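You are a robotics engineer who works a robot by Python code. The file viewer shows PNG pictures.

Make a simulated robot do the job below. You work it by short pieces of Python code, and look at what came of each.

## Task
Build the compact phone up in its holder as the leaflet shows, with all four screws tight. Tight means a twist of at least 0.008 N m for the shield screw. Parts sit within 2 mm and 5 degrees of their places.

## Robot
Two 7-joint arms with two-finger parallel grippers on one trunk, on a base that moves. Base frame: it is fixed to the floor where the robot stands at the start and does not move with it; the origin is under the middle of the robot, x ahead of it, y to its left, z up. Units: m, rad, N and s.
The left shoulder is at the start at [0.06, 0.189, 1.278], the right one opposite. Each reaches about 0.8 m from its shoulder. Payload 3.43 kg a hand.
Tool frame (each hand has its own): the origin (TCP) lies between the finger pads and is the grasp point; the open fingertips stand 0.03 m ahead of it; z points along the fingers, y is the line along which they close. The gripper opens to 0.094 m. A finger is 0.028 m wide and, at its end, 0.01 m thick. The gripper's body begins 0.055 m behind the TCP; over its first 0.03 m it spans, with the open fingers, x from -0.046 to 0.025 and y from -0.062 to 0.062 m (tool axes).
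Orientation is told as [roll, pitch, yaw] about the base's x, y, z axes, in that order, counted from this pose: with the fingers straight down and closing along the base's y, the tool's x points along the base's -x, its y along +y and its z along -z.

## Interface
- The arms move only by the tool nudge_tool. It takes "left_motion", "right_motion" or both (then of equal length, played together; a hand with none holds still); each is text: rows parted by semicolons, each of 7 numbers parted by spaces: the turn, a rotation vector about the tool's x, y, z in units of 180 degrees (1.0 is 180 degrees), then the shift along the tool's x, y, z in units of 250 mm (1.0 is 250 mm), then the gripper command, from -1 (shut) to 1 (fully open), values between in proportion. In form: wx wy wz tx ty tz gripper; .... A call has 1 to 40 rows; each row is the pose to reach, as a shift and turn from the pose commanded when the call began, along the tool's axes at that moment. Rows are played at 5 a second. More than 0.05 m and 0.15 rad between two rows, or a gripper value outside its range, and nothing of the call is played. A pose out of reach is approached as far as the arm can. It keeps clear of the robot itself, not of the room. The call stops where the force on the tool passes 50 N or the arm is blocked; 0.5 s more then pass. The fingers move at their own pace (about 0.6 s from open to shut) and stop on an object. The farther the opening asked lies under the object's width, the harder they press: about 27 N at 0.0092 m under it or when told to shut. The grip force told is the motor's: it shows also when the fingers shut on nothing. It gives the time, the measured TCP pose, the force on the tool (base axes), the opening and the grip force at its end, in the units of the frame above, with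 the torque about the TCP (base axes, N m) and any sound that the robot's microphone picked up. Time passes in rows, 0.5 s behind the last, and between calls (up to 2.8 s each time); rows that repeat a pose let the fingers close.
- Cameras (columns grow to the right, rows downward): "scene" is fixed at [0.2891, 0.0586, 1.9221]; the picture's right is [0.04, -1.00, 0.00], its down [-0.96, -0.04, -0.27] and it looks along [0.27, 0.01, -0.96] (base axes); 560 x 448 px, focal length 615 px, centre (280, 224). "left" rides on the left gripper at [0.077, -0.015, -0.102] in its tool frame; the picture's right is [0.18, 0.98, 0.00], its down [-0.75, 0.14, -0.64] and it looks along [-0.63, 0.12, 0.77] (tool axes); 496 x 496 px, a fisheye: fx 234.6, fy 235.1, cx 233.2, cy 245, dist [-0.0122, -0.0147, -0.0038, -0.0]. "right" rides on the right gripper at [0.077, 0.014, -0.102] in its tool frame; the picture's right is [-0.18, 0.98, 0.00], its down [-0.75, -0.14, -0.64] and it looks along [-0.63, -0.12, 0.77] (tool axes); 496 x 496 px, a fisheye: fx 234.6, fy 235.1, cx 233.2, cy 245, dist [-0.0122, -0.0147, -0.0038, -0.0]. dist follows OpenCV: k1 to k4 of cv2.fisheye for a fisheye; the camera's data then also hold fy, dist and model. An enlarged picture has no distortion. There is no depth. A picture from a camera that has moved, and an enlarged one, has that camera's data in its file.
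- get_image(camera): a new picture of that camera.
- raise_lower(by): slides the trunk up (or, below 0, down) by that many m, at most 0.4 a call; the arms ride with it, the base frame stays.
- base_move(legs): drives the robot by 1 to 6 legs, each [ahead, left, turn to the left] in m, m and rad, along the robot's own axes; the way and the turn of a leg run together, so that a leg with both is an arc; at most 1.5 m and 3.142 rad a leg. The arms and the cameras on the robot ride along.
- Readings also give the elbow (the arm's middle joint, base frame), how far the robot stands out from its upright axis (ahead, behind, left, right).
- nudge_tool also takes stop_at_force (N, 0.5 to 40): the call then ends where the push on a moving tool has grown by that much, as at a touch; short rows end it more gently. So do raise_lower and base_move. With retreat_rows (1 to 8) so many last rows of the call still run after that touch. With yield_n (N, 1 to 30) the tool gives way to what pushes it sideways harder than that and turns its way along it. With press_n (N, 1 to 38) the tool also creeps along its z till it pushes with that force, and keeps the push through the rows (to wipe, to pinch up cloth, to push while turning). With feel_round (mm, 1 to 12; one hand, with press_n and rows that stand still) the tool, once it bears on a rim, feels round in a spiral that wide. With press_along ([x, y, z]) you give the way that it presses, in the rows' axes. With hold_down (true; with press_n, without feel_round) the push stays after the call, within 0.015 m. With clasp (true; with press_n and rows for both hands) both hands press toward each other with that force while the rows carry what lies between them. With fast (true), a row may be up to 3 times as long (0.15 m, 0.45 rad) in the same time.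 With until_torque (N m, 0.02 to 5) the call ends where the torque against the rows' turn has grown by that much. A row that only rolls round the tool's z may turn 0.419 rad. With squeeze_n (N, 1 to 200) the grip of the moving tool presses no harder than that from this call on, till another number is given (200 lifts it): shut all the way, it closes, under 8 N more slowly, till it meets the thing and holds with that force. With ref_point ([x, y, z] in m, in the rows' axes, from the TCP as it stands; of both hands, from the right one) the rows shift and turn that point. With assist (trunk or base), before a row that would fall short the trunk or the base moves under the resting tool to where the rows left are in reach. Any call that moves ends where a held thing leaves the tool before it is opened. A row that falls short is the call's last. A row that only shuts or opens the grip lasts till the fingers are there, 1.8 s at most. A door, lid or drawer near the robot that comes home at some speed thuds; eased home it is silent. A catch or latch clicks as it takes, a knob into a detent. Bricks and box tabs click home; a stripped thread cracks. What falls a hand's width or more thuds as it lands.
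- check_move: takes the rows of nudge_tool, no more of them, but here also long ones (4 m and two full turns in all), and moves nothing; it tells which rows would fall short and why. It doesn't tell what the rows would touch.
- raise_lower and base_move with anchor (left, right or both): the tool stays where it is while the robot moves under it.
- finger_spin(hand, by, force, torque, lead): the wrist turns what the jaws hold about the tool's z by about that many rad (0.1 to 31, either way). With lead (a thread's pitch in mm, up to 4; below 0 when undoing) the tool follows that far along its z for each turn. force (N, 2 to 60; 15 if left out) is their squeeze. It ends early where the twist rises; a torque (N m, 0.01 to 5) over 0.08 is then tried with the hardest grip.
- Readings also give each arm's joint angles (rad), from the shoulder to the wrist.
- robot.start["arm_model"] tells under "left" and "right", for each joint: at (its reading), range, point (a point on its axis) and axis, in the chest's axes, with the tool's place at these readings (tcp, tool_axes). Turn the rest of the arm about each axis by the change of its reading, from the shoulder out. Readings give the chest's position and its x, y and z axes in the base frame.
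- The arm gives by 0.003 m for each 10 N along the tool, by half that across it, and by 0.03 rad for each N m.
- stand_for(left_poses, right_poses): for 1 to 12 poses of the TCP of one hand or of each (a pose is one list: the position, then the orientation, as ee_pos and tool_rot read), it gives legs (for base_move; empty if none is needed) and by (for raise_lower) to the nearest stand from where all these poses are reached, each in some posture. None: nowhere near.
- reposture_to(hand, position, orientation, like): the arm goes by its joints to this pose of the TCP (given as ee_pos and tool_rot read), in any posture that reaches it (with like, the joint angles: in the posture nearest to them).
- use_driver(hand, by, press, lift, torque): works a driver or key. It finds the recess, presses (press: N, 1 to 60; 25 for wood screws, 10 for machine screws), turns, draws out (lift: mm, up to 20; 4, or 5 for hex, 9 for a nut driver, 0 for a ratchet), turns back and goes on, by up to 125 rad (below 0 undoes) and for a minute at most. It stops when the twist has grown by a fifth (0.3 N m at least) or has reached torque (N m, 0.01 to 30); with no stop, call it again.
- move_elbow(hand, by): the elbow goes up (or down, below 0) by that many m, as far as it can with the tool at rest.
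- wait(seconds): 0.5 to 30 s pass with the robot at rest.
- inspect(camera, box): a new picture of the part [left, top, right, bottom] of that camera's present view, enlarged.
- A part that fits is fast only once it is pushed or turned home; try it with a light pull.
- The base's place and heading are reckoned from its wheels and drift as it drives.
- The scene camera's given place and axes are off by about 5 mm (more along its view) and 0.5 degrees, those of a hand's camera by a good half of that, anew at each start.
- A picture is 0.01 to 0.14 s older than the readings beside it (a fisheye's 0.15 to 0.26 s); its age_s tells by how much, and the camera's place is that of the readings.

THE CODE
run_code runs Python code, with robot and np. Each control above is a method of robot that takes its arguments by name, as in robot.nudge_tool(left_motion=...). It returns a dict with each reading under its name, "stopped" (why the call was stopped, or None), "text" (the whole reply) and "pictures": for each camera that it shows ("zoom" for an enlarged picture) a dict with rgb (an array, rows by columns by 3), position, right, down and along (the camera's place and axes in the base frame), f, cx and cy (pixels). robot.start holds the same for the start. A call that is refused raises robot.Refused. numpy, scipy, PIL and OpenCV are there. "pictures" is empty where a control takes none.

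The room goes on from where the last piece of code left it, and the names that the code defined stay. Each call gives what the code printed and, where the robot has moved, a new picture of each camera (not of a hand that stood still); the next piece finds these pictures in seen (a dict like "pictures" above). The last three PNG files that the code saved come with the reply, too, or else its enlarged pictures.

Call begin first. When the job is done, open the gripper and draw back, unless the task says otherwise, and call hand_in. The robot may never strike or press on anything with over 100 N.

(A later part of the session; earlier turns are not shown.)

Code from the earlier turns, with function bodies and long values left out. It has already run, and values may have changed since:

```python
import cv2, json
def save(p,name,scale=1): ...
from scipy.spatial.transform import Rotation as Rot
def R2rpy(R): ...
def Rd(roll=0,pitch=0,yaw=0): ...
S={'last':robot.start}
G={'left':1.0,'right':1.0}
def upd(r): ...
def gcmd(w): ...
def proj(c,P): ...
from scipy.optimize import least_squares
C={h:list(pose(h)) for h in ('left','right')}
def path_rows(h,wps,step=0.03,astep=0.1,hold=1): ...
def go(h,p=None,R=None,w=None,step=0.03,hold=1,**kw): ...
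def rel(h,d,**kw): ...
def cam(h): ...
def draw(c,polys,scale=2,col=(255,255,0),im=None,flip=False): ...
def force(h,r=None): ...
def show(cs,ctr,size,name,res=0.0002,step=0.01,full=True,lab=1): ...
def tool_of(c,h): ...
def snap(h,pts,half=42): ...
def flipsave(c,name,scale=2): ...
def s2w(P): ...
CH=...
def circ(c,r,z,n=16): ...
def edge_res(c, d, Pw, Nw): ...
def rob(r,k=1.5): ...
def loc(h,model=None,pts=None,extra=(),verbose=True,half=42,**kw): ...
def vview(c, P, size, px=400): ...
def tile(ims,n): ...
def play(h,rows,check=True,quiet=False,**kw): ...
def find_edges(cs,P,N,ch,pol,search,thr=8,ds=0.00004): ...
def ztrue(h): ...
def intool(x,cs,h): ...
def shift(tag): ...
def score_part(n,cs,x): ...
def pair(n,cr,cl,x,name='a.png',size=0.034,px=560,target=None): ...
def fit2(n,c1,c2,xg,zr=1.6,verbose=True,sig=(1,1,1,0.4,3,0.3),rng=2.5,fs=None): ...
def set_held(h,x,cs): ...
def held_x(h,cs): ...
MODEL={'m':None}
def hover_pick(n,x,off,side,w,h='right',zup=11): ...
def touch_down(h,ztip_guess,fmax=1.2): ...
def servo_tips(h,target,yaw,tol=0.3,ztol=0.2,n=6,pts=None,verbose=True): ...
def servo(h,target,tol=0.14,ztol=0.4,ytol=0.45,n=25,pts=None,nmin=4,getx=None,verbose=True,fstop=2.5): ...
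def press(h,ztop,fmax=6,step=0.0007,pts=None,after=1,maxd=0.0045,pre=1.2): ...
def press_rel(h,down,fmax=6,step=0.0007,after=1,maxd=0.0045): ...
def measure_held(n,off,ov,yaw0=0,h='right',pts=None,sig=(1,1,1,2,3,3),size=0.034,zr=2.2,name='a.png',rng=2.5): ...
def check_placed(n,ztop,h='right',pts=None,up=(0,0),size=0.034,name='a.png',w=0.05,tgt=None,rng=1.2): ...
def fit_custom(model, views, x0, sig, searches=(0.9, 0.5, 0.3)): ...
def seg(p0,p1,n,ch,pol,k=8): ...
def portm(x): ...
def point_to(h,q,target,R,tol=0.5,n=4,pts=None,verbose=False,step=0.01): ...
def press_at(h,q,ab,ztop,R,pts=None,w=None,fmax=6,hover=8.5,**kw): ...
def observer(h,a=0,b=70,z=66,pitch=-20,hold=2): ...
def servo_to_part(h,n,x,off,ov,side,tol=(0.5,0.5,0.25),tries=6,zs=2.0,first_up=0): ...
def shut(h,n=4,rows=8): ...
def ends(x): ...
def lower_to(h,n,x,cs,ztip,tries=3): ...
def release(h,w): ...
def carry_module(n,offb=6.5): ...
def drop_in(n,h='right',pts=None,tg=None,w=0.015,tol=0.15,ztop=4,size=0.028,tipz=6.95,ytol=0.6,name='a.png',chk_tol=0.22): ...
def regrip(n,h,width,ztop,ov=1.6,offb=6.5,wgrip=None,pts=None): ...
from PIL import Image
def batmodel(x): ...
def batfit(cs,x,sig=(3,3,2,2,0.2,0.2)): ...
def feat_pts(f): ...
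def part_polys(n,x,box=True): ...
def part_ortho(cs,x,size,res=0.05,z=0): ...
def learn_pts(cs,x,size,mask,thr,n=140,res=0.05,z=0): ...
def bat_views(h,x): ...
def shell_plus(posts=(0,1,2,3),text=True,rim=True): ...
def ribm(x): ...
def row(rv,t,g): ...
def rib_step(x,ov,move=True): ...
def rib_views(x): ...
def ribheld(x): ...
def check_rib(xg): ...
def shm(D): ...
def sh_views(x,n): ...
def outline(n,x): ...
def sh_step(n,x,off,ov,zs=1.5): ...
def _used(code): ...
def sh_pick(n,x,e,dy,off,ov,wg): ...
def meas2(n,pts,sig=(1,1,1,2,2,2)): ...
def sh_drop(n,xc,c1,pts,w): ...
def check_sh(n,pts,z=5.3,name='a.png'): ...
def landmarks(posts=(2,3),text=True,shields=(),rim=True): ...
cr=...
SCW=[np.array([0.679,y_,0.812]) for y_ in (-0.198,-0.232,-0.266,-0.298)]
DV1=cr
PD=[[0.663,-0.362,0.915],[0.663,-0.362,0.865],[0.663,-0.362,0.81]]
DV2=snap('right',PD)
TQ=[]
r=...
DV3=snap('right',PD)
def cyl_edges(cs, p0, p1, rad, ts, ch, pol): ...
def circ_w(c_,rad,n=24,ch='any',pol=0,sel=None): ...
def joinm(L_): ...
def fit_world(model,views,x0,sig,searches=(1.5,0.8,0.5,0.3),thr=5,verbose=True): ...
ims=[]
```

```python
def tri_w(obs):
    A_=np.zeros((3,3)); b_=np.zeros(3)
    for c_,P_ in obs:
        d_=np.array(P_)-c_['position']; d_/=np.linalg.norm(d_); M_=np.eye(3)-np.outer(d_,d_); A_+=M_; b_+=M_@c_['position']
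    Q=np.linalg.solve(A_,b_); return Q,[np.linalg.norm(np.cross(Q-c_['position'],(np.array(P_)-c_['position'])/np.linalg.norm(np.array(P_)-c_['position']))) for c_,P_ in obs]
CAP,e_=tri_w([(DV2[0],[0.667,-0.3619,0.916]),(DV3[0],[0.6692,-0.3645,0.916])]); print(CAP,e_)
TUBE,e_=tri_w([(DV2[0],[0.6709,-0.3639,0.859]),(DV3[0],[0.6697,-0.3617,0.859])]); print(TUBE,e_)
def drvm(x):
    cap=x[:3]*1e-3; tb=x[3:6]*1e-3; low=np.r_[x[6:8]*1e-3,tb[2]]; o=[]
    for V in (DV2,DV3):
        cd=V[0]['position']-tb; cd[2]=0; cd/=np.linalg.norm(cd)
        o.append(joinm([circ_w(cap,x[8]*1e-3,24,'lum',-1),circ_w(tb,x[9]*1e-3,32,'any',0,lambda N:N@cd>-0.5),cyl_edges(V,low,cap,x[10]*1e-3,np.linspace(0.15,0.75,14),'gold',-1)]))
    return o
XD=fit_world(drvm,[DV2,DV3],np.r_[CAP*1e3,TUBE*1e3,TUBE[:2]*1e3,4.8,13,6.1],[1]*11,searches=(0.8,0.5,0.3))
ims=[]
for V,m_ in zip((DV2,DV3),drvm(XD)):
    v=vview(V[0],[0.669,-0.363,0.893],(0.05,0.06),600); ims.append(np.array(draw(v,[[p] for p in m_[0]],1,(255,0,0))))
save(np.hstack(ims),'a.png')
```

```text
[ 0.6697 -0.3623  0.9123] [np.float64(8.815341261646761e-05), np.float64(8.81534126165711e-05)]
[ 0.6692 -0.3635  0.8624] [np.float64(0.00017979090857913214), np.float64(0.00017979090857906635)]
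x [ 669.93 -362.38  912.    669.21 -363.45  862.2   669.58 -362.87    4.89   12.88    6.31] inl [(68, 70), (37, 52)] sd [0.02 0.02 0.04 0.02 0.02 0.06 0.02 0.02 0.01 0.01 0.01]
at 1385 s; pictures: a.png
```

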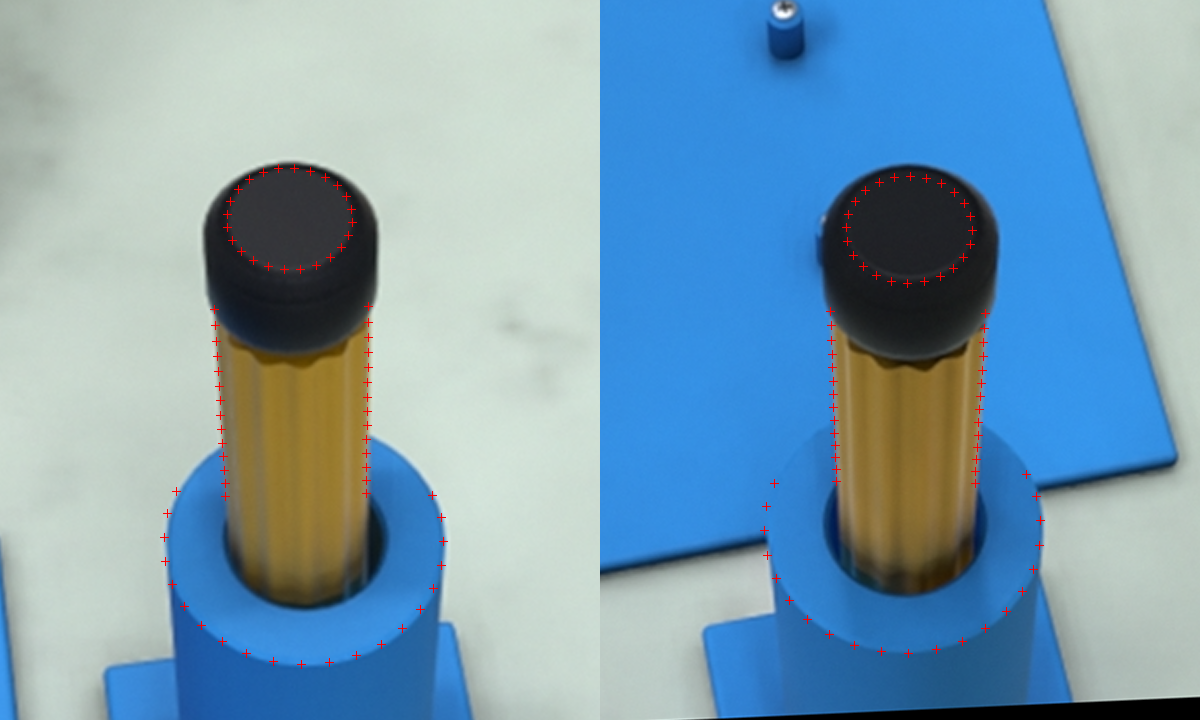

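```python
TUBE=XD[3:6]*1e-3; YD=-35.5
go('right',[TUBE[0],TUBE[1],0.985],Rd(0,0,YD),w=0.05,hold=0,quiet=True)
go('right',[TUBE[0],TUBE[1],0.899],Rd(0,0,YD),step=0.012,hold=4)
def see_tube(verbose=True):
    V=snap('right',[TUBE+[0,0,0.02],TUBE])
    def m(x):
        tb=x[:3]*1e-3; cd=V[0]['position']-tb; cd[2]=0; cd/=np.linalg.norm(cd)
        return [joinm([circ_w(tb,XD[9]*1e-3,48,'any',0,lambda N:N@cd>-0.4),circ_w(tb,x[3]*1e-3,32,'lum',1,lambda N:N@cd>0.1)])]
    x=fit_world(m,[V],np.r_[TUBE*1e3,7.5],[2,2,0.3,0.3],searches=(1.5,0.8,0.5,0.3),verbose=verbose)
    p,R=tool_of(V[0],'right'); q=(x[:3]*1e-3-p)@R*1e3; print('tube in tool',q.round(2),'tilt',np.degrees(R2rpy(R)).round(2))
    return q,V,m(x)[0],R
q,V,m_,R_=see_tube()
v=vview(V,TUBE+[0,0,0.008],(0.05,0.05),700); save(np.array(draw(v,[[p] for p in m_[0]],1,(255,0,0))),'a.png')
```

```text
right at [ 0.6692 -0.3635  0.899 ] [  0.    0.  -35.5] err [-0.6 -1.   0.2] [ 0.1  0.1 -0.3] F [0.19, -0.23, 0.18] w 0.05 gf 0.0
x [ 669.42 -363.31  862.01    7.43] inl [(39, 42)] sd [0.05 0.05 0.15 0.02]
tube in tool [ 0.28  1.04 36.62] tilt [ -0.02   0.13 -35.65]
at 1393 s; pictures: scene, right, a.png
```

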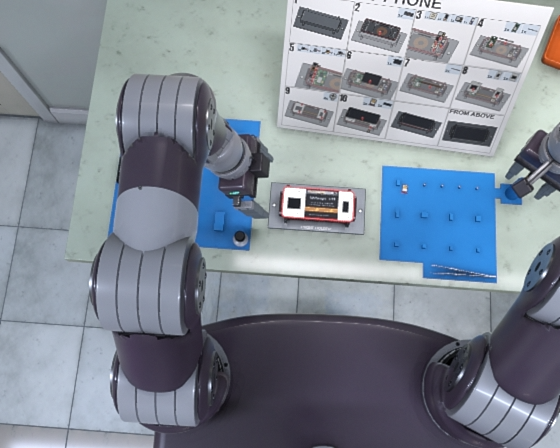

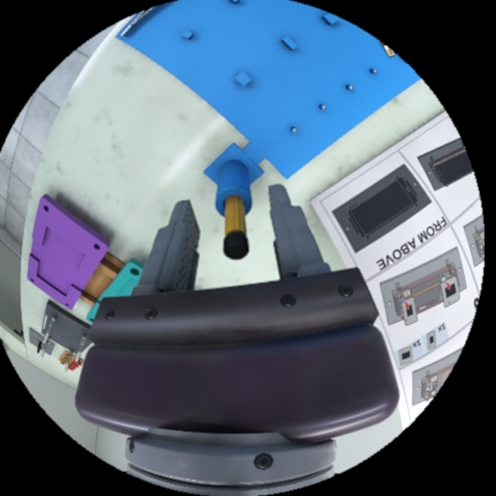

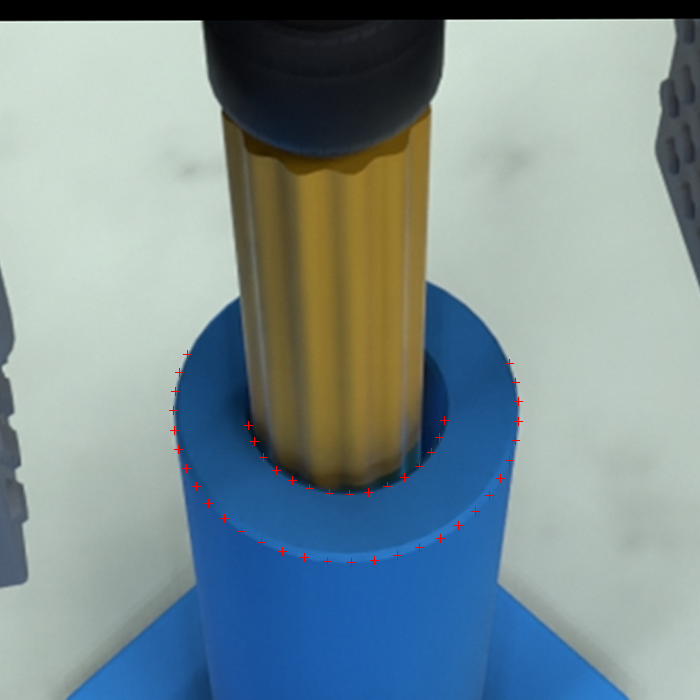

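```python
wants=[]
for k in range(14):
    wants.append(C['right'][0]+R_@np.array([q[0],q[1],0])*1e-3)
    if k>1 and abs(q[0])<0.15 and abs(q[1])<0.3: break
    pm=np.mean(wants[-6:],0); rows=path_rows('right',[(pm,C['right'][1])],step=0.004,hold=4)
    if np.linalg.norm(pm-C['right'][0])<0.0006: rows=[(pm+[0,0,0.0009],C['right'][1],G['right'])]*2+rows
    play('right',rows,quiet=True,check=False); q,V,m_,R_=see_tube(False)
DRV_HOME=[C['right'][0].copy(),C['right'][1].copy()]; DRV_Q=q.copy()
play('right',[(C['right'][0],C['right'][1],gcmd(w_)) for w_ in (0.03,0.02,0.018,0.018,0.0115,0.0115,0.0115,0.0115)],check=False)
play('right',[(C['right'][0],C['right'][1],-1.0)]*6,check=False)
rel('right',[0,0,0.01],step=0.003,hold=3)
rel('right',[0,0,0.075],step=0.008,hold=4)
p,R=C['right']; V=snap('right',[p+R@[0,0,0.05],p+R@[0,0,0.09]])
save(np.hstack([vview(V[0],p+R@[0,0,0.055],(0.04,0.05),560)['rgb'],vview(V[1],p+R@[0,0,0.085],(0.024,0.03),560)['rgb']]),'a.png')
```

```text
tube in tool [-0.61 -0.05 36.67] tilt [ -0.03   0.1  -35.67]
tube in tool [-0.6   0.23 36.53] tilt [ -0.03   0.1  -35.68]
tube in tool [ 0.24 -0.05 36.32] tilt [ -0.01   0.11 -35.68]
tube in tool [-0.46 -0.62 36.39] tilt [  0.01   0.08 -35.7 ]
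tube in tool [-0.5  -0.29 36.37] tilt [  0.     0.09 -35.7 ]
tube in tool [-0.54 -0.04 36.37] tilt [ -0.     0.09 -35.7 ]
tube in tool [ 0.35 -0.35 36.96] tilt [ -0.03   0.09 -35.75]
tube in tool [ 0.38 -0.36 36.96] tilt [ -0.02   0.1  -35.76]
tube in tool [ 0.33 -0.37 37.01] tilt [ -0.02   0.1  -35.76]
tube in tool [-0.09  0.78 36.87] tilt [ -0.02   0.12 -35.72]
tube in tool [ 0.26  0.15 36.69] tilt [ -0.02   0.12 -35.73]
tube in tool [-0.09  0.18 36.4 ] tilt [ -0.02   0.12 -35.73]
right at [ 0.6699 -0.3631  0.899 ] [  0.    0.  -35.5] err [-0.9  0.2 -0.6] [ 0.2 -0.2 -0.2] F [-0.08, -0.13, 0.0] w 0.0133 gf 6.2
right at [ 0.6699 -0.3631  0.899 ] [  0.    0.  -35.5] err [-0.4 -0.3 -0.6] [ 0.2 -0.  -0.2] F [0.13, -0.01, 0.0] w 0.0129 gf 27.1
right at [ 0.6699 -0.3631  0.909 ] [  0.    0.  -35.5] err [ 0.  -0.1 -0.2] [ 0.3 -0.1 -0.2] F [-0.08, -0.4, -0.41] w 0.0129 gf 27.1
right at [ 0.6699 -0.3631  0.984 ] [  0.    0.  -35.5] err [ 0.2  0.6 -0.2] [ 0.3 -0.1 -0.2] F [-0.08, 0.16, 0.13] w 0.0129 gf 27.6
at 1419 s; pictures: scene, right, a.png
```

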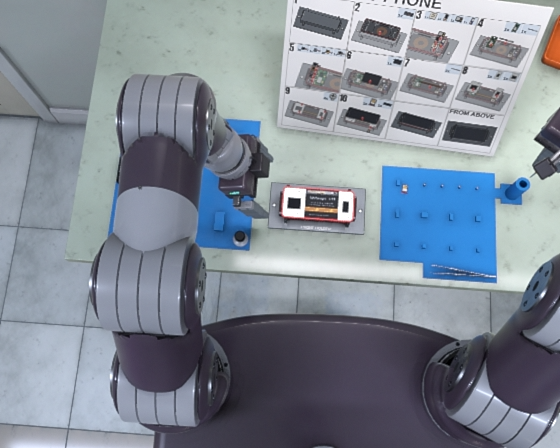

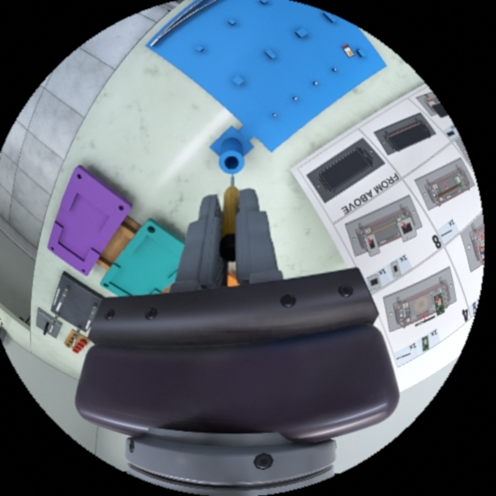

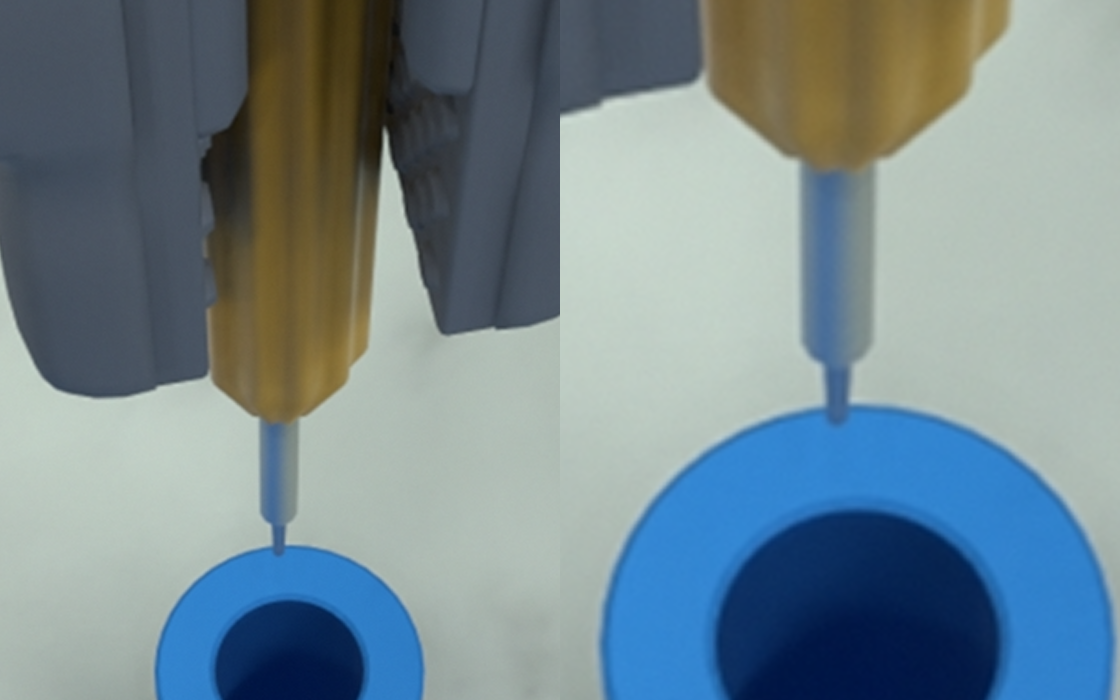

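```python
TIP=np.array([0,0,0.094])
def side_obs(P,d=0.085,pitch=-35,z=0.874,hold=3,dx=0.014):
    go('left',[P[0]+dx,P[1]+d,z],Rd(0,pitch,-90),w=0.094,hold=hold,quiet=True,step=0.025)
def tip_to(P,R=None,**kw):
    R=C['right'][1] if R is None else R
    return go('right',np.array(P)-R@TIP,R,**kw)
PT_=s2w([0,-5,25])
side_obs(PT_,0.095)
go('right',[0.65,-0.25,0.984],Rd(0,0,0),hold=0,quiet=True)
tip_to(PT_+[0,0,0.015],Rd(0,0,0),hold=0,quiet=True); tip_to(PT_,hold=4,step=0.01)
print(S['last']['right_joint angles'],S['last']['left_joint angles'])
PALL=[[0,44,5],[0,-50,5],[22,-5,5],[-22,-5,5],[20,60,5],[-20,60,5]]
c1=loc('right',MODEL['m'],pts=PALL,extra=[PT_]); c2=loc('left',MODEL['m'],pts=PALL,extra=[PT_,PT_+[0,0,0.03]])
flipsave(cam('left'),'b.png')
save(np.hstack([vview(c1[-1],PT_,(0.012,0.018),500)['rgb'],vview(c2[-2],PT_,(0.012,0.018),500)['rgb'],vview(c2[-1],PT_+[0,0,0.025],(0.04,0.06),500)['rgb']]),'a.png')
```

```text
right at [ 0.6243 -0.0014  0.9454] [ 0.  0. -0.] err [ 0.3 -0.6 -0.8] [-0.2  0.  -0.2] F [-0.08, 0.04, -0.17] w 0.0129 gf 27.2
[-0.529, 0.55, 0.489, 1.717, -0.009, 0.386, 0.539] [0.066, 0.618, 0.915, 1.429, 1.265, 0.642, -2.85]
loc n 217 inl 211 med 0.021 e [ 0.03 -0.12  0.23] [-1.29  0.18  0.63]
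loc n 189 inl 189 med 0.024 e [ 0.01 -0.1  -0.11] [-0.42 -0.13 -0.14]
at 1426 s; pictures: scene, right, left, b.png, a.png
```

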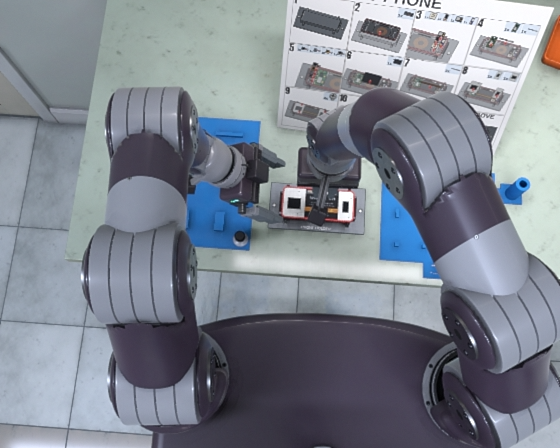

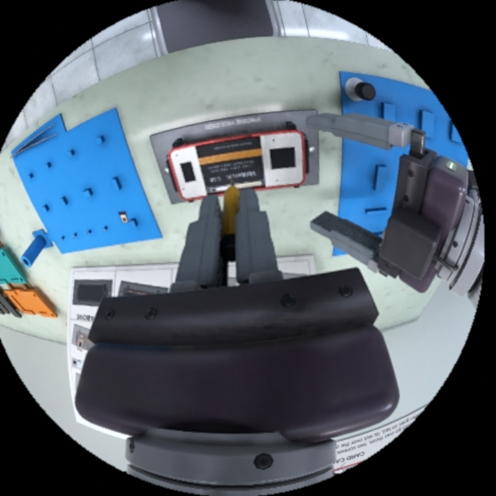

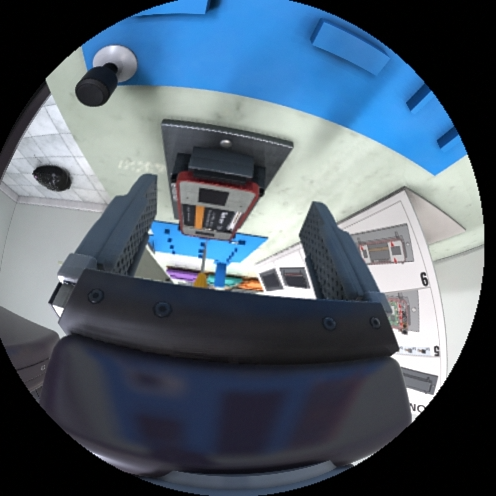

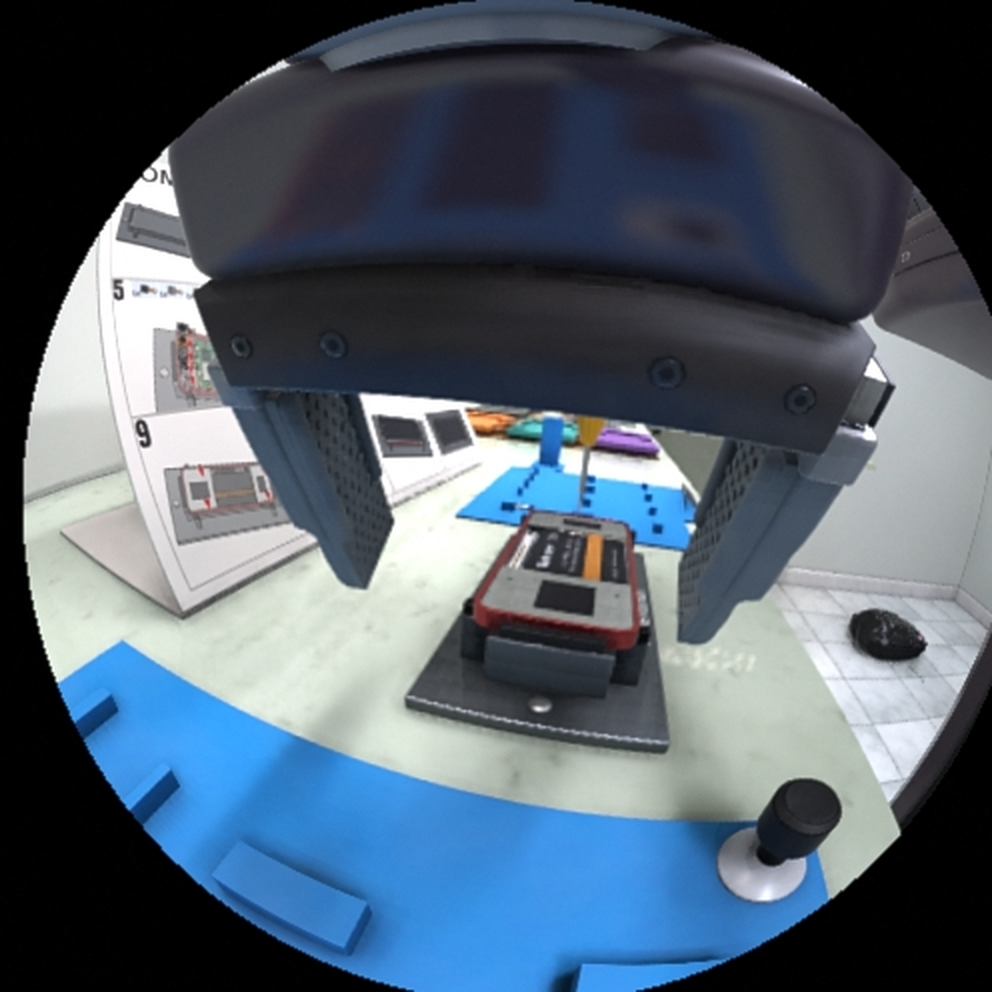

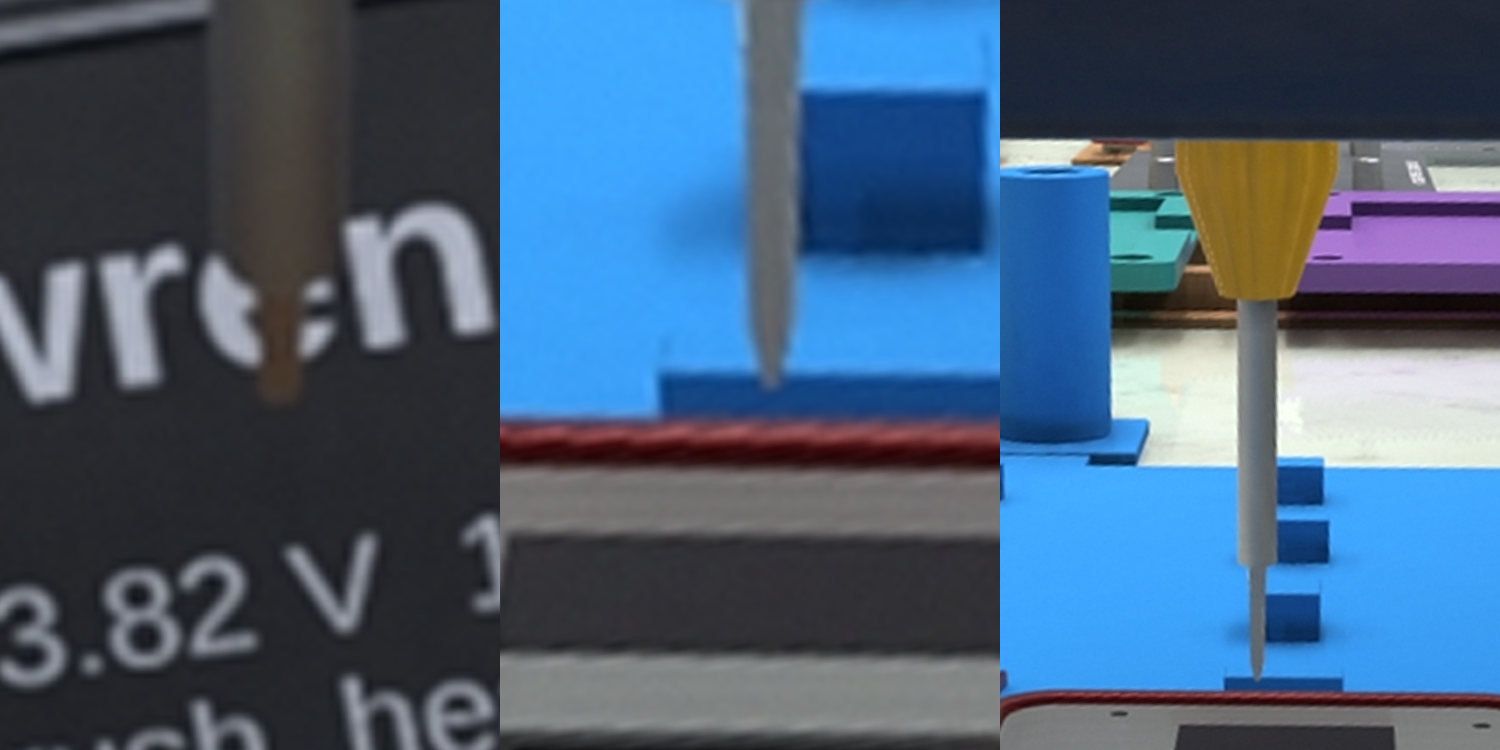

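```python
def drv_pts(cs,p,R,y,parts=('shaft','bit','tip')):
    tip=p+R@y[:3]*1e-3; up=R@np.array([y[3],y[4],-1.0]); up/=np.linalg.norm(up); L_=[]
    if 'shaft' in parts: L_.append(cyl_edges(cs,tip+up*0.011,tip+up*0.029,y[5]*1e-3,np.linspace(0,1,14),'any',0))
    if 'bit' in parts:
        for t_ in np.linspace(2,8,7): L_.append(cyl_edges(cs,tip,tip+up*0.01,(y[6]+y[7]*(t_-5))*1e-3,[t_/10],'any',0))
    if 'tip' in parts: L_.append((np.array([tip]*3),np.array([-up]*3),['any']*3,np.zeros(3)))
    return joinm(L_)
CAL=[]
def cal_view():
    c1=loc('right',MODEL['m'],pts=PALL,extra=[PT_],verbose=True); c2=loc('left',MODEL['m'],pts=PALL,extra=[PT_+[0,0,0.012]],verbose=True)
    CAL.append((tool_of(c1[0],'right'),c2[-1:],c1[-1:],C['right'][0].copy(),C['right'][1].copy()))
cal_view()
for yw in (90,150):
    tip_to(PT_,Rd(0,0,yw),hold=4); cal_view()
y0=[0,0,94.3,0,0,1.55,0.62,0.025]
YDRV=fit_world(lambda y:[drv_pts(c[1],*c[0],y) for c in CAL],[c[1] for c in CAL],y0,[2,2,2,.03,.03,.2,.2,.02],searches=(1.2,0.8,0.5,0.3)); print(YDRV)
ims=[]
for c in CAL:
    v=vview(c[1],PT_+[0,0,0.006],(0.008,0.018),330); ims.append(np.array(draw(v,[[p] for p in drv_pts(c[1],*c[0],YDRV)[0]],1,(255,0,0))))
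c=CAL[1]; v=vview(c[2],PT_+[0,0,0.006],(0.008,0.018),330); ims.append(np.array(draw(v,[[p] for p in drv_pts(c[2],*c[0],YDRV)[0]],1,(255,0,0))))
save(np.hstack(ims),'a.png')
for c in CAL: print('loc tool - commanded',((c[0][0]-c[3])*1e3).round(2),np.degrees(Rot.from_matrix(c[0][1]@c[4].T).as_rotvec()).round(2),'tip',((c[0][0]+c[0][1]@YDRV[:3]*1e-3-PT_)*1e3).round(2))
```

```text
loc n 216 inl 210 med 0.022 e [ 0.03 -0.13  0.23] [-1.32  0.19  0.63]
loc n 182 inl 182 med 0.022 e [ 0.01 -0.08 -0.1 ] [-0.41 -0.09 -0.13]
right at [ 0.6243 -0.0014  0.9454] [ 0.  0. 90.] err [ 0.  -0.2 -0.6] [-0.2  0.1 -0. ] F [-0.06, 0.33, -0.3] w 0.0129 gf 26.7
loc n 145 inl 143 med 0.031 e [-0.06  0.02  0.21] [-0.87  0.38  0.32]
loc n 185 inl 185 med 0.023 e [ 0.01 -0.08 -0.1 ] [-0.43 -0.09 -0.13]
right at [ 0.6243 -0.0014  0.9454] [  0.   0. 150.] err [ 0.5 -0.1 -0.9] [-0.2  0.2  0.1] F [-0.26, 0.2, -0.26] w 0.0129 gf 26.9
loc n 210 inl 201 med 0.035 e [-0.1   0.25  0.24] [-0.36  0.63  0.58]
loc n 192 inl 192 med 0.021 e [ 0.01 -0.08 -0.1 ] [-0.4  -0.07 -0.13]
x [-0.6  -0.15 94.92 -0.   -0.    1.58  0.63  0.03] inl [(44, 44), (36, 42), (39, 41)] sd [0.02 0.02 0.03 0.   0.   0.01 0.01 0.  ]
[-0.6041 -0.1452 94.922  -0.0022 -0.0002  1.5751  0.631   0.033 ]
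loc tool - commanded [-1.27 -0.25 -0.36] [-0.12 -0.08  0.03] tip [-0.53 -0.6  -1.28]
loc tool - commanded [-1.52  0.65 -0.12] [-0.16  0.04  0.11] tip [-1.44  0.99 -1.04]
loc tool - commanded [-0.55  0.22 -0.46] [-0.26  0.4   0.23] tip [-1.66  0.22 -1.38]
at 1433 s; pictures: scene, right, a.png
```

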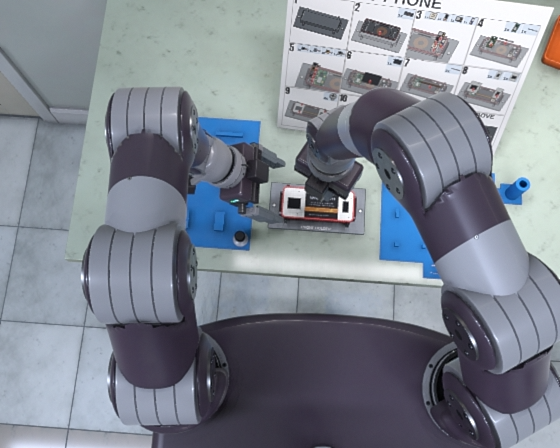

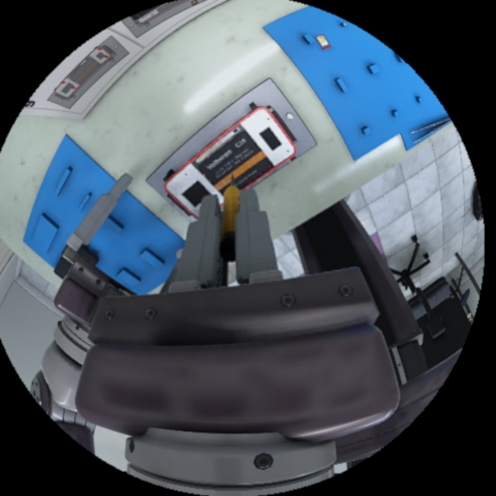

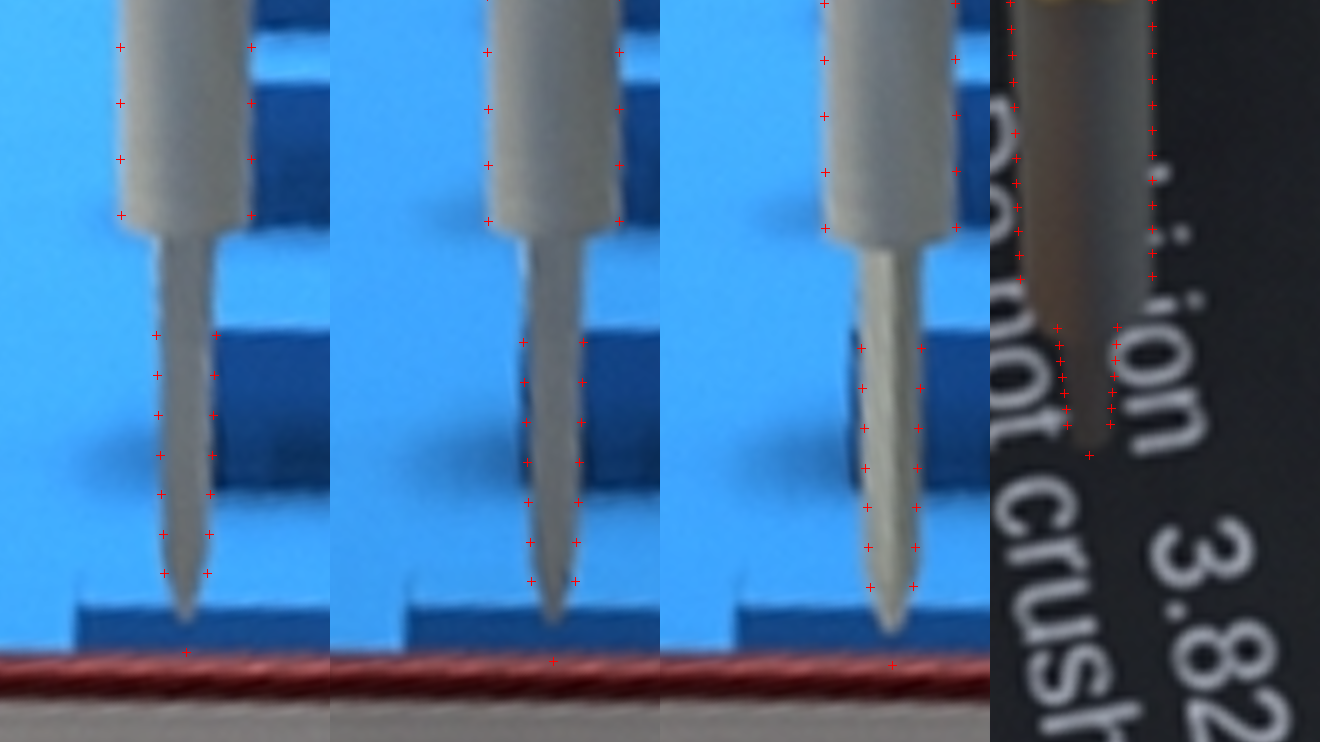

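```python
YDRV[2]=94.17; TIP=np.array([-0.00065,-0.00012,0.09417])
def side_obs(P,d=0.075,yaw=-65,pitch=-35,z=0.864,hold=3,w=0.08,via=None):
    u=np.array([-np.cos(np.radians(yaw)),-np.sin(np.radians(yaw))]); R=Rd(0,pitch,yaw); p=np.r_[np.array(P[:2])+d*u+0.014*R[:2,1],z]
    if via is not None:
        go('left',np.r_[C['left'][0][:2],via],hold=0,quiet=True); go('left',np.r_[p[:2],via],R,w=w,hold=0,quiet=True,step=0.025)
    go('left',p,R,w=w,hold=hold,quiet=True,step=0.02)
tip_to(PT_+[0,0,0.005],Rd(0,0,25),hold=0,quiet=True)
tip_to(SCW[0]+[0,0,0.045],hold=0,quiet=True)
side_obs(SCW[0],via=0.895)
tip_to(SCW[0]+[0,0,0.010],step=0.01,hold=4)
print(S['last']['right_joint angles'],S['last']['left_joint angles'])
def two(P,size=(0.012,0.02),px=420,name='a.png',dz=0.003):
    a_=snap('right',[P]); b_=snap('left',[P+[0,0,dz]])
    vs=[vview(a_,P+[0,0,dz],size,px),vview(b_,P+[0,0,dz],size,px)]
    if name: save(tile(vs,2),name)
    return a_,b_,vs
a_,b_,vs=two(SCW[0]); flipsave(cam('left'),'b.png')
```

```text
right at [ 0.6784 -0.1982  0.9162] [ 0.  0. 25.] err [-0.2 -0.5  0.5] [0.1 0.  0.1] F [0.07, -0.36, -0.34] w 0.0129 gf 26.9
[0.023, 0.611, 0.539, 1.646, 0.002, 0.34, -0.463] [-0.593, 0.614, 1.107, 1.065, 2.107, 0.349, -2.595]
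at 1446 s; pictures: scene, right, left, a.png, b.png
```

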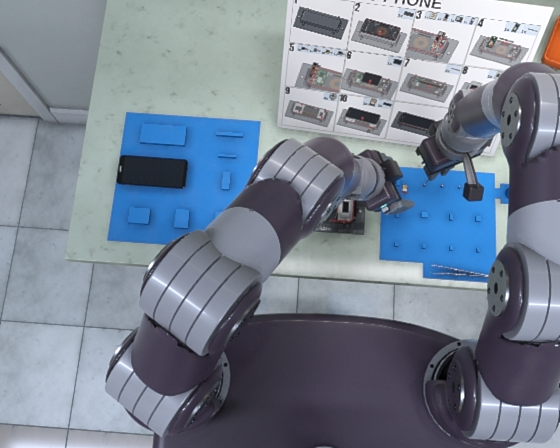

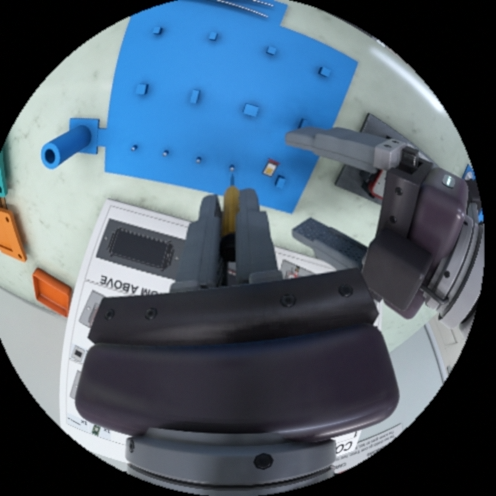

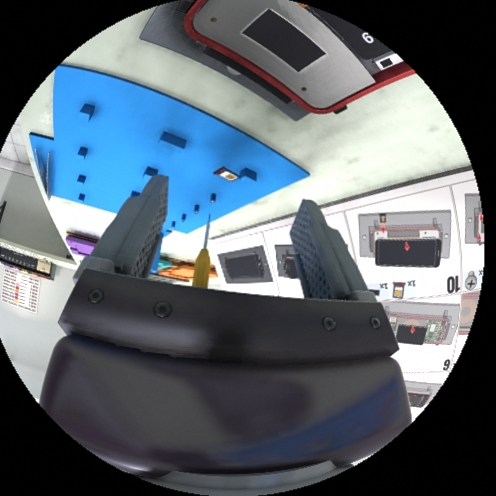

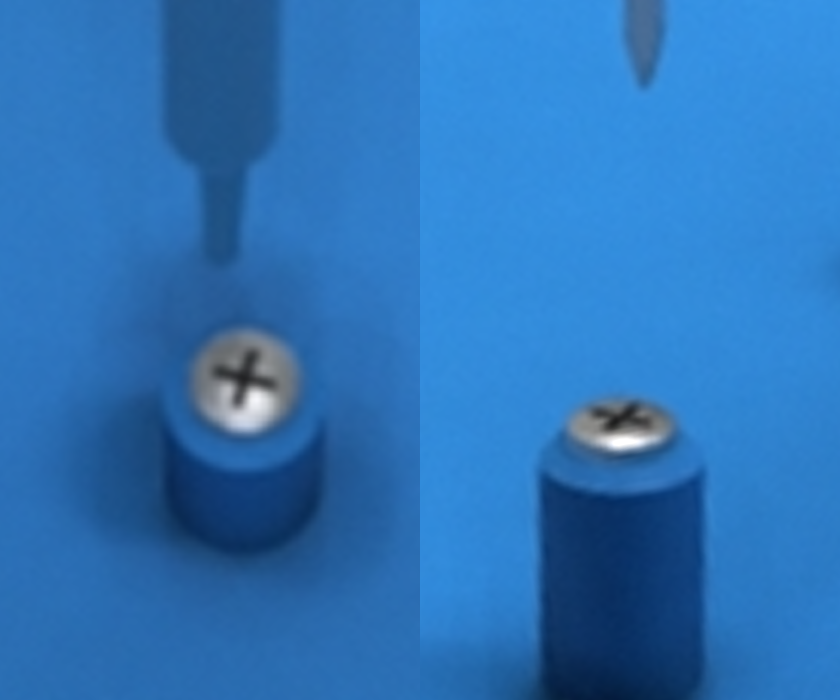

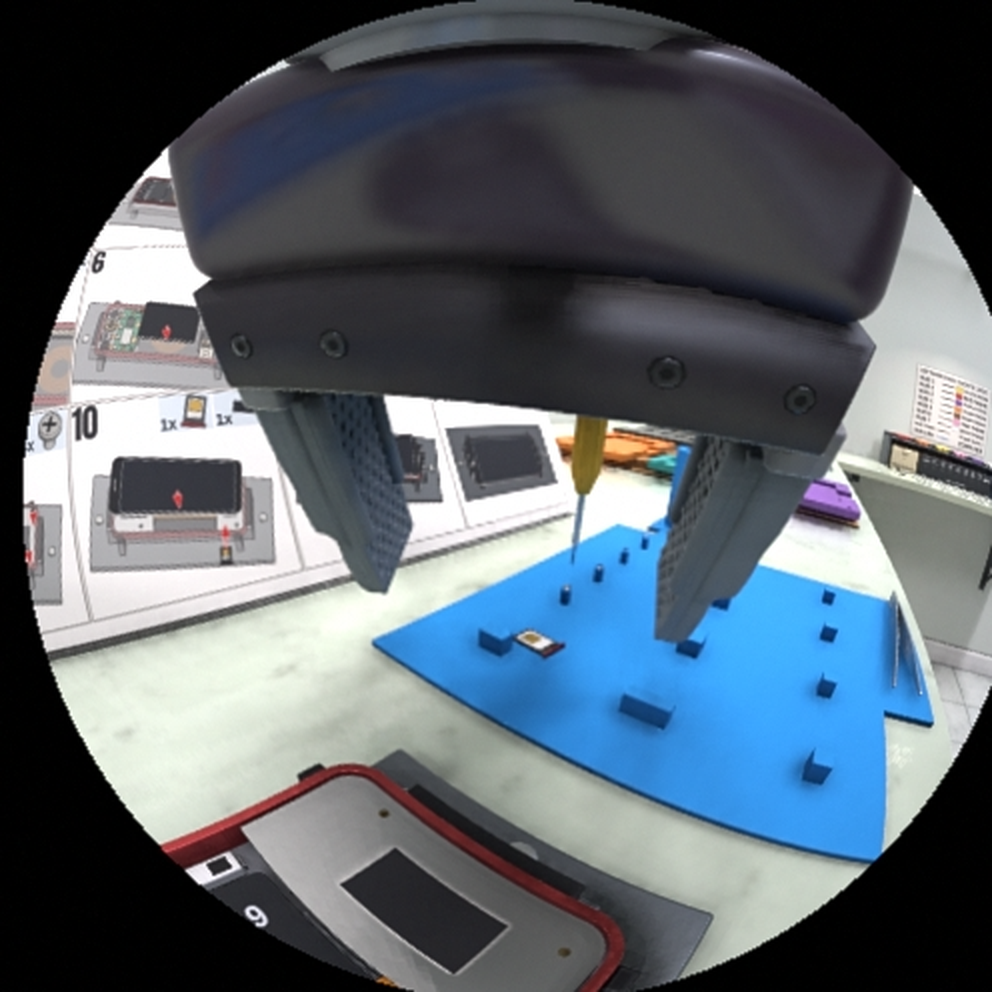

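```python
def tip_model(cs,tip,up,ch='any',pol=0,apex=True):
    L_=[cyl_edges(cs,tip+up*0.0108,tip+up*0.02,1.575e-3,np.linspace(0,1,8),ch,pol)]
    for t_ in np.linspace(2.0,8,7): L_.append(cyl_edges(cs,tip,tip+up*0.01,(0.655+0.025*(t_-5))*1e-3,[t_/10],ch,pol))
    if apex: L_.append((np.array([tip]*4),np.array([-up]*4),[ch]*4,np.full(4,pol)))
    return joinm(L_)
def fit_shift(model,cs,P0,searches=(1.0,0.5,0.3),sig=2.0,thr=5,grid_=0):
    # 2-D shift across the line of sight
    v=P0-cs[0]['position']; v/=np.linalg.norm(v); e1=np.cross(v,[0,0,1.]); e1/=np.linalg.norm(e1); e2=np.cross(v,e1); x0=np.zeros(2)
    f=lambda x:P0+(x[0]*e1+x[1]*e2)*1e-3
    if grid_:
        vv=vview(cs,P0,0.03,600); im=cv2.GaussianBlur(np.float32(vv['rgb']),(0,0),2.5); gy,gx=np.gradient(im,axis=(0,1))
        P,N,ch,pol=model(P0); uv=proj(vv,P); dn=proj(vv,P+N*1e-4)-uv; dn/=np.linalg.norm(dn,axis=1)[:,None]+1e-9; W=np.array([CH[c] for c in ch]); isany=np.array([c=='any' for c in ch])
        sh=np.array([(a,b) for a in np.arange(-grid_,grid_+.01,0.1) for b in np.arange(-grid_,grid_+.01,0.1)])
        j=np.round(uv[None,:,0]+sh[:,None,0]*20-0.5).astype(int).clip(0,599); i=np.round(uv[None,:,1]+sh[:,None,1]*20-0.5).astype(int).clip(0,599)
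        g3=gx[i,j]*dn[None,:,0,None]+gy[i,j]*dn[None,:,1,None]; g=(g3*W[None]).sum(2); g=np.where(pol[None]==0,abs(g),g*pol[None]); g[:,isany]=np.linalg.norm(g3[:,isany],axis=2)/1.5
        x0=sh[np.tanh(g/5).mean(1).argmax()]
    x=fit_world(lambda x:[model(f(x))],[cs],x0,[sig,sig],searches=searches,thr=thr,verbose=False)
    return f(x),v
def head_model(cs):
    def m(P):
        cd=cs[0]['position']-P; cd[2]=0; cd/=np.linalg.norm(cd)
        return circ_w(P-[0,0,0.00042],1.57e-3,40,'blue',1,lambda N:N@cd>-0.35)
    return m
def right_tip(cs):
    p,R=tool_of(cs[0],'right'); return p+R@YDRV[:3]*1e-3,R@np.array([YDRV[3],YDRV[4],-1.0])
def rel_screw(P,name=None,verbose=True):
    a_=snap('right',[P+[0,0,0.004]]); b_=snap('left',[P+[0,0,0.008]])
    t1,up=right_tip(a_); s1,v1=fit_shift(head_model(a_),a_,P,(0.4,0.3),grid_=2.5)
    s2,v2=fit_shift(head_model(b_),b_,P,(0.4,0.3),grid_=2.5)
    t2,_=fit_shift(lambda q:tip_model(b_,q,up,'blue',1),b_,t1+(s2-s1),(0.4,0.3),grid_=2.0)
    A_=np.vstack([np.eye(3)-np.outer(v,v) for v in (v1,v2)]); y_=np.r_[A_[:3]@(t1-s1),A_[3:]@(t2-s2)]; d=np.linalg.lstsq(A_,y_,rcond=None)[0]
    if verbose: print(' tip-head',(d*1e3).round(2),'res %.2f'%(np.linalg.norm(A_@d-y_)*1e3),'F',force('right'))
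    if name:
        ims=[]
        for cs,s_,t_ in ((a_,s1,t1),(b_,s2,t2)):
            v=vview(cs,s_+[0,0,0.002],(0.010,0.014),450); ims.append(np.array(draw(v,[[q] for q in head_model(cs)(s_)[0][::2]]+[[s_],[t_]],1,(255,0,0))))
        save(np.hstack(ims),name)
    return d,s1
def servo_pt(meas,target,tol=0.1,ztol=0.3,n=25,nmin=4,h='right'):
    hist=[]
    for k in range(n):
        e=np.array(target)*1e-3-meas()
        if np.abs(e).max()>0.0015: hist=[]
        hist.append(C[h][0]+e); pm=np.mean(hist[-8:],0)
        ok=np.linalg.norm(e[:2])<tol*1e-3 and abs(e[2])<ztol*1e-3 and len(hist)>=nmin
        if ok or k==n-1 or np.linalg.norm(force(h))>2.5: break
        rows=path_rows(h,[(pm,C[h][1])],step=0.004,hold=4)
        if np.linalg.norm(pm-C[h][0])<0.0006: rows=[(pm+[0,0,0.0009],C[h][1],G[h])]*2+rows
        play(h,rows,quiet=True,check=False)
    print('servo',ok,k+1,'err',(e*1e3).round(2),'cmd-mean',((C[h][0]-pm)*1e3).round(2)); return ok,pm
d,s1=rel_screw(SCW[0]); SCW[0]=s1
rel('right',np.array([0,0,0.003])-d,step=0.004,hold=4,quiet=True)
d,s1=rel_screw(SCW[0],'a.png')
```

```text
tip-head [-0.29  0.57  7.02] res 1.00 F [ 0.07 -0.36 -0.34]
 tip-head [-1.09 -0.18  6.67] res 0.00 F [ 0.24  0.03 -0.18]
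at 1448 s; pictures: scene, right, a.png
```

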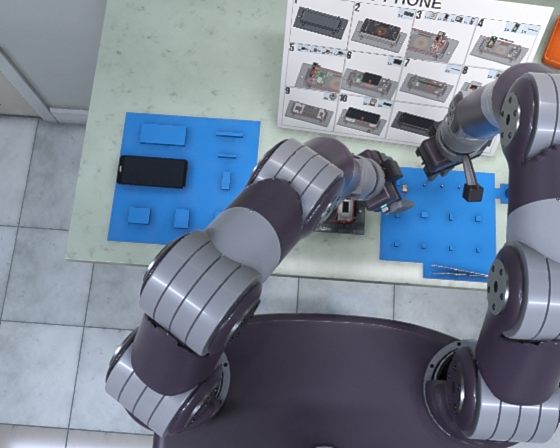

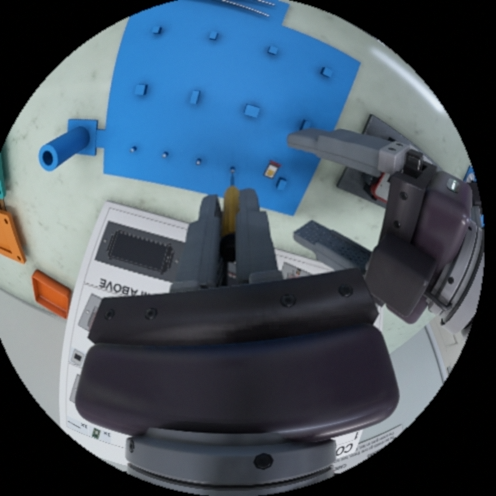

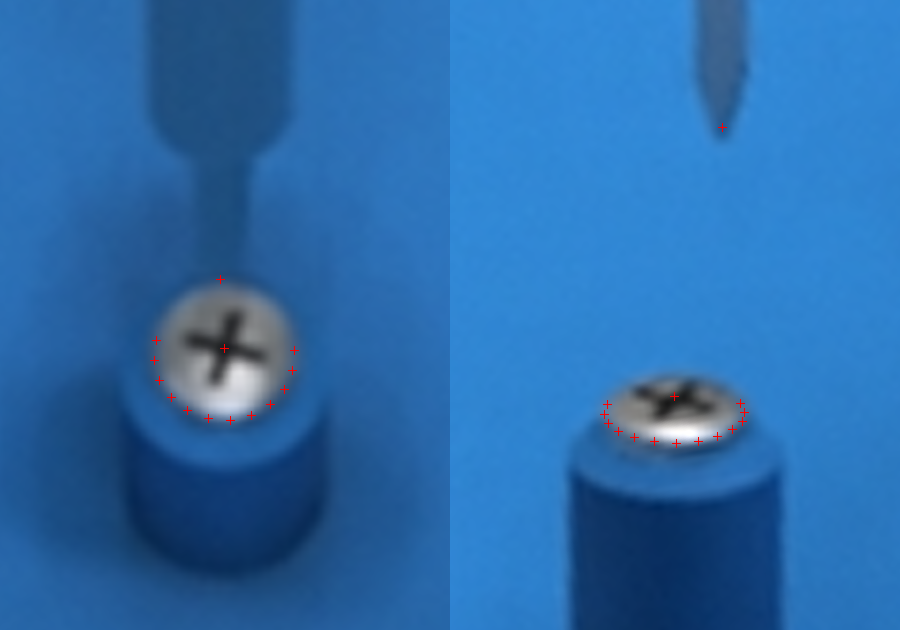

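```python
SCW[0]=s1
pt=C['right'][0]+C['right'][1]@TIP
tip_to(pt+np.array([0,0,0.004])-d,Rd(0,0,54.5),hold=4,quiet=True)
ok,pm=servo_pt(lambda:rel_screw(SCW[0])[0],[0,0,1.3],tol=0.12)
d,s1=rel_screw(SCW[0],'a.png')
```

```text
tip-head [ 0.77 -0.64  3.14] res 0.06 F [ 0.28  0.01 -0.47]
 tip-head [-0.45  0.57  1.38] res 0.01 F [ 0.16 -0.24 -0.6 ]
 tip-head [0.29 0.23 1.1 ] res 0.05 F [0.11 0.34 0.  ]
 tip-head [ 0.14 -0.21  0.96] res 0.04 F [ 0.03 -0.3  -0.17]
 tip-head [-0.02 -0.71  1.68] res 0.06 F [ 0.31 -0.16  0.13]
 tip-head [-0.09 -0.42  1.62] res 0.05 F [ 0.01  0.28 -0.16]
 tip-head [-0.34  0.21  1.46] res 0.05 F [ 0.28  0.21 -0.22]
 tip-head [-0.31  0.2   1.45] res 0.06 F [ 0.23  0.04 -0.34]
 tip-head [-0.28  0.19  1.45] res 0.07 F [ 0.06 -0.26 -0.19]
 tip-head [0.29 0.07 1.11] res 0.07 F [ 0.    0.   -0.04]
 tip-head [ 0.14 -0.4   1.92] res 0.07 F [ 0.12 -0.01 -0.61]
 tip-head [ 0.16 -0.4   1.91] res 0.07 F [-0.07  0.04 -0.44]
 tip-head [-0.04 -0.08  0.99] res 0.02 F [-0.1  -0.12 -0.19]
 tip-head [-0.09  0.23  1.71] res 0.07 F [ 0.19  0.31 -0.35]
 tip-head [-0.1   0.23  1.71] res 0.08 F [-0.02 -0.04 -0.02]
Traceback (most recent call last):
  File "code152", line 17, in fit_shift
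    x=fit_world(lambda x:[model(f(x))],[cs],x0,[sig,sig],searches=searches,thr=thr,verbose=False)
  File "code145", line 20, in fit_world
    s=least_squares(lambda x:np.r_[rob(np.concatenate(res(x))/(max(se/8,0.05)*1e-3)),(x-x0)/np.array(sig)],x); x=s.x
  File "code145", line 20, in <lambda>
    s=least_squares(lambda x:np.r_[rob(np.concatenate(res(x))/(max(se/8,0.05)*1e-3)),(x-x0)/np.array(sig)],x); x=s.x
                                                      ~~~^^^
  File "code145", line 19, in res
    def res(x): return [edge_res(cs[0],d[ok],P[ok],N[ok]) for cs,(P,N,ch,pol),(d,ok) in zip(views,model(x),ob)]
                                             ~^^^^
IndexError: boolean index did not match indexed array along axis 0; size of axis is 25 but size of corresponding boolean axis is 24
at 1472 s; pictures: scene, right, 5840_zoom.png, 5843_zoom.png, 5845_zoom.png
```

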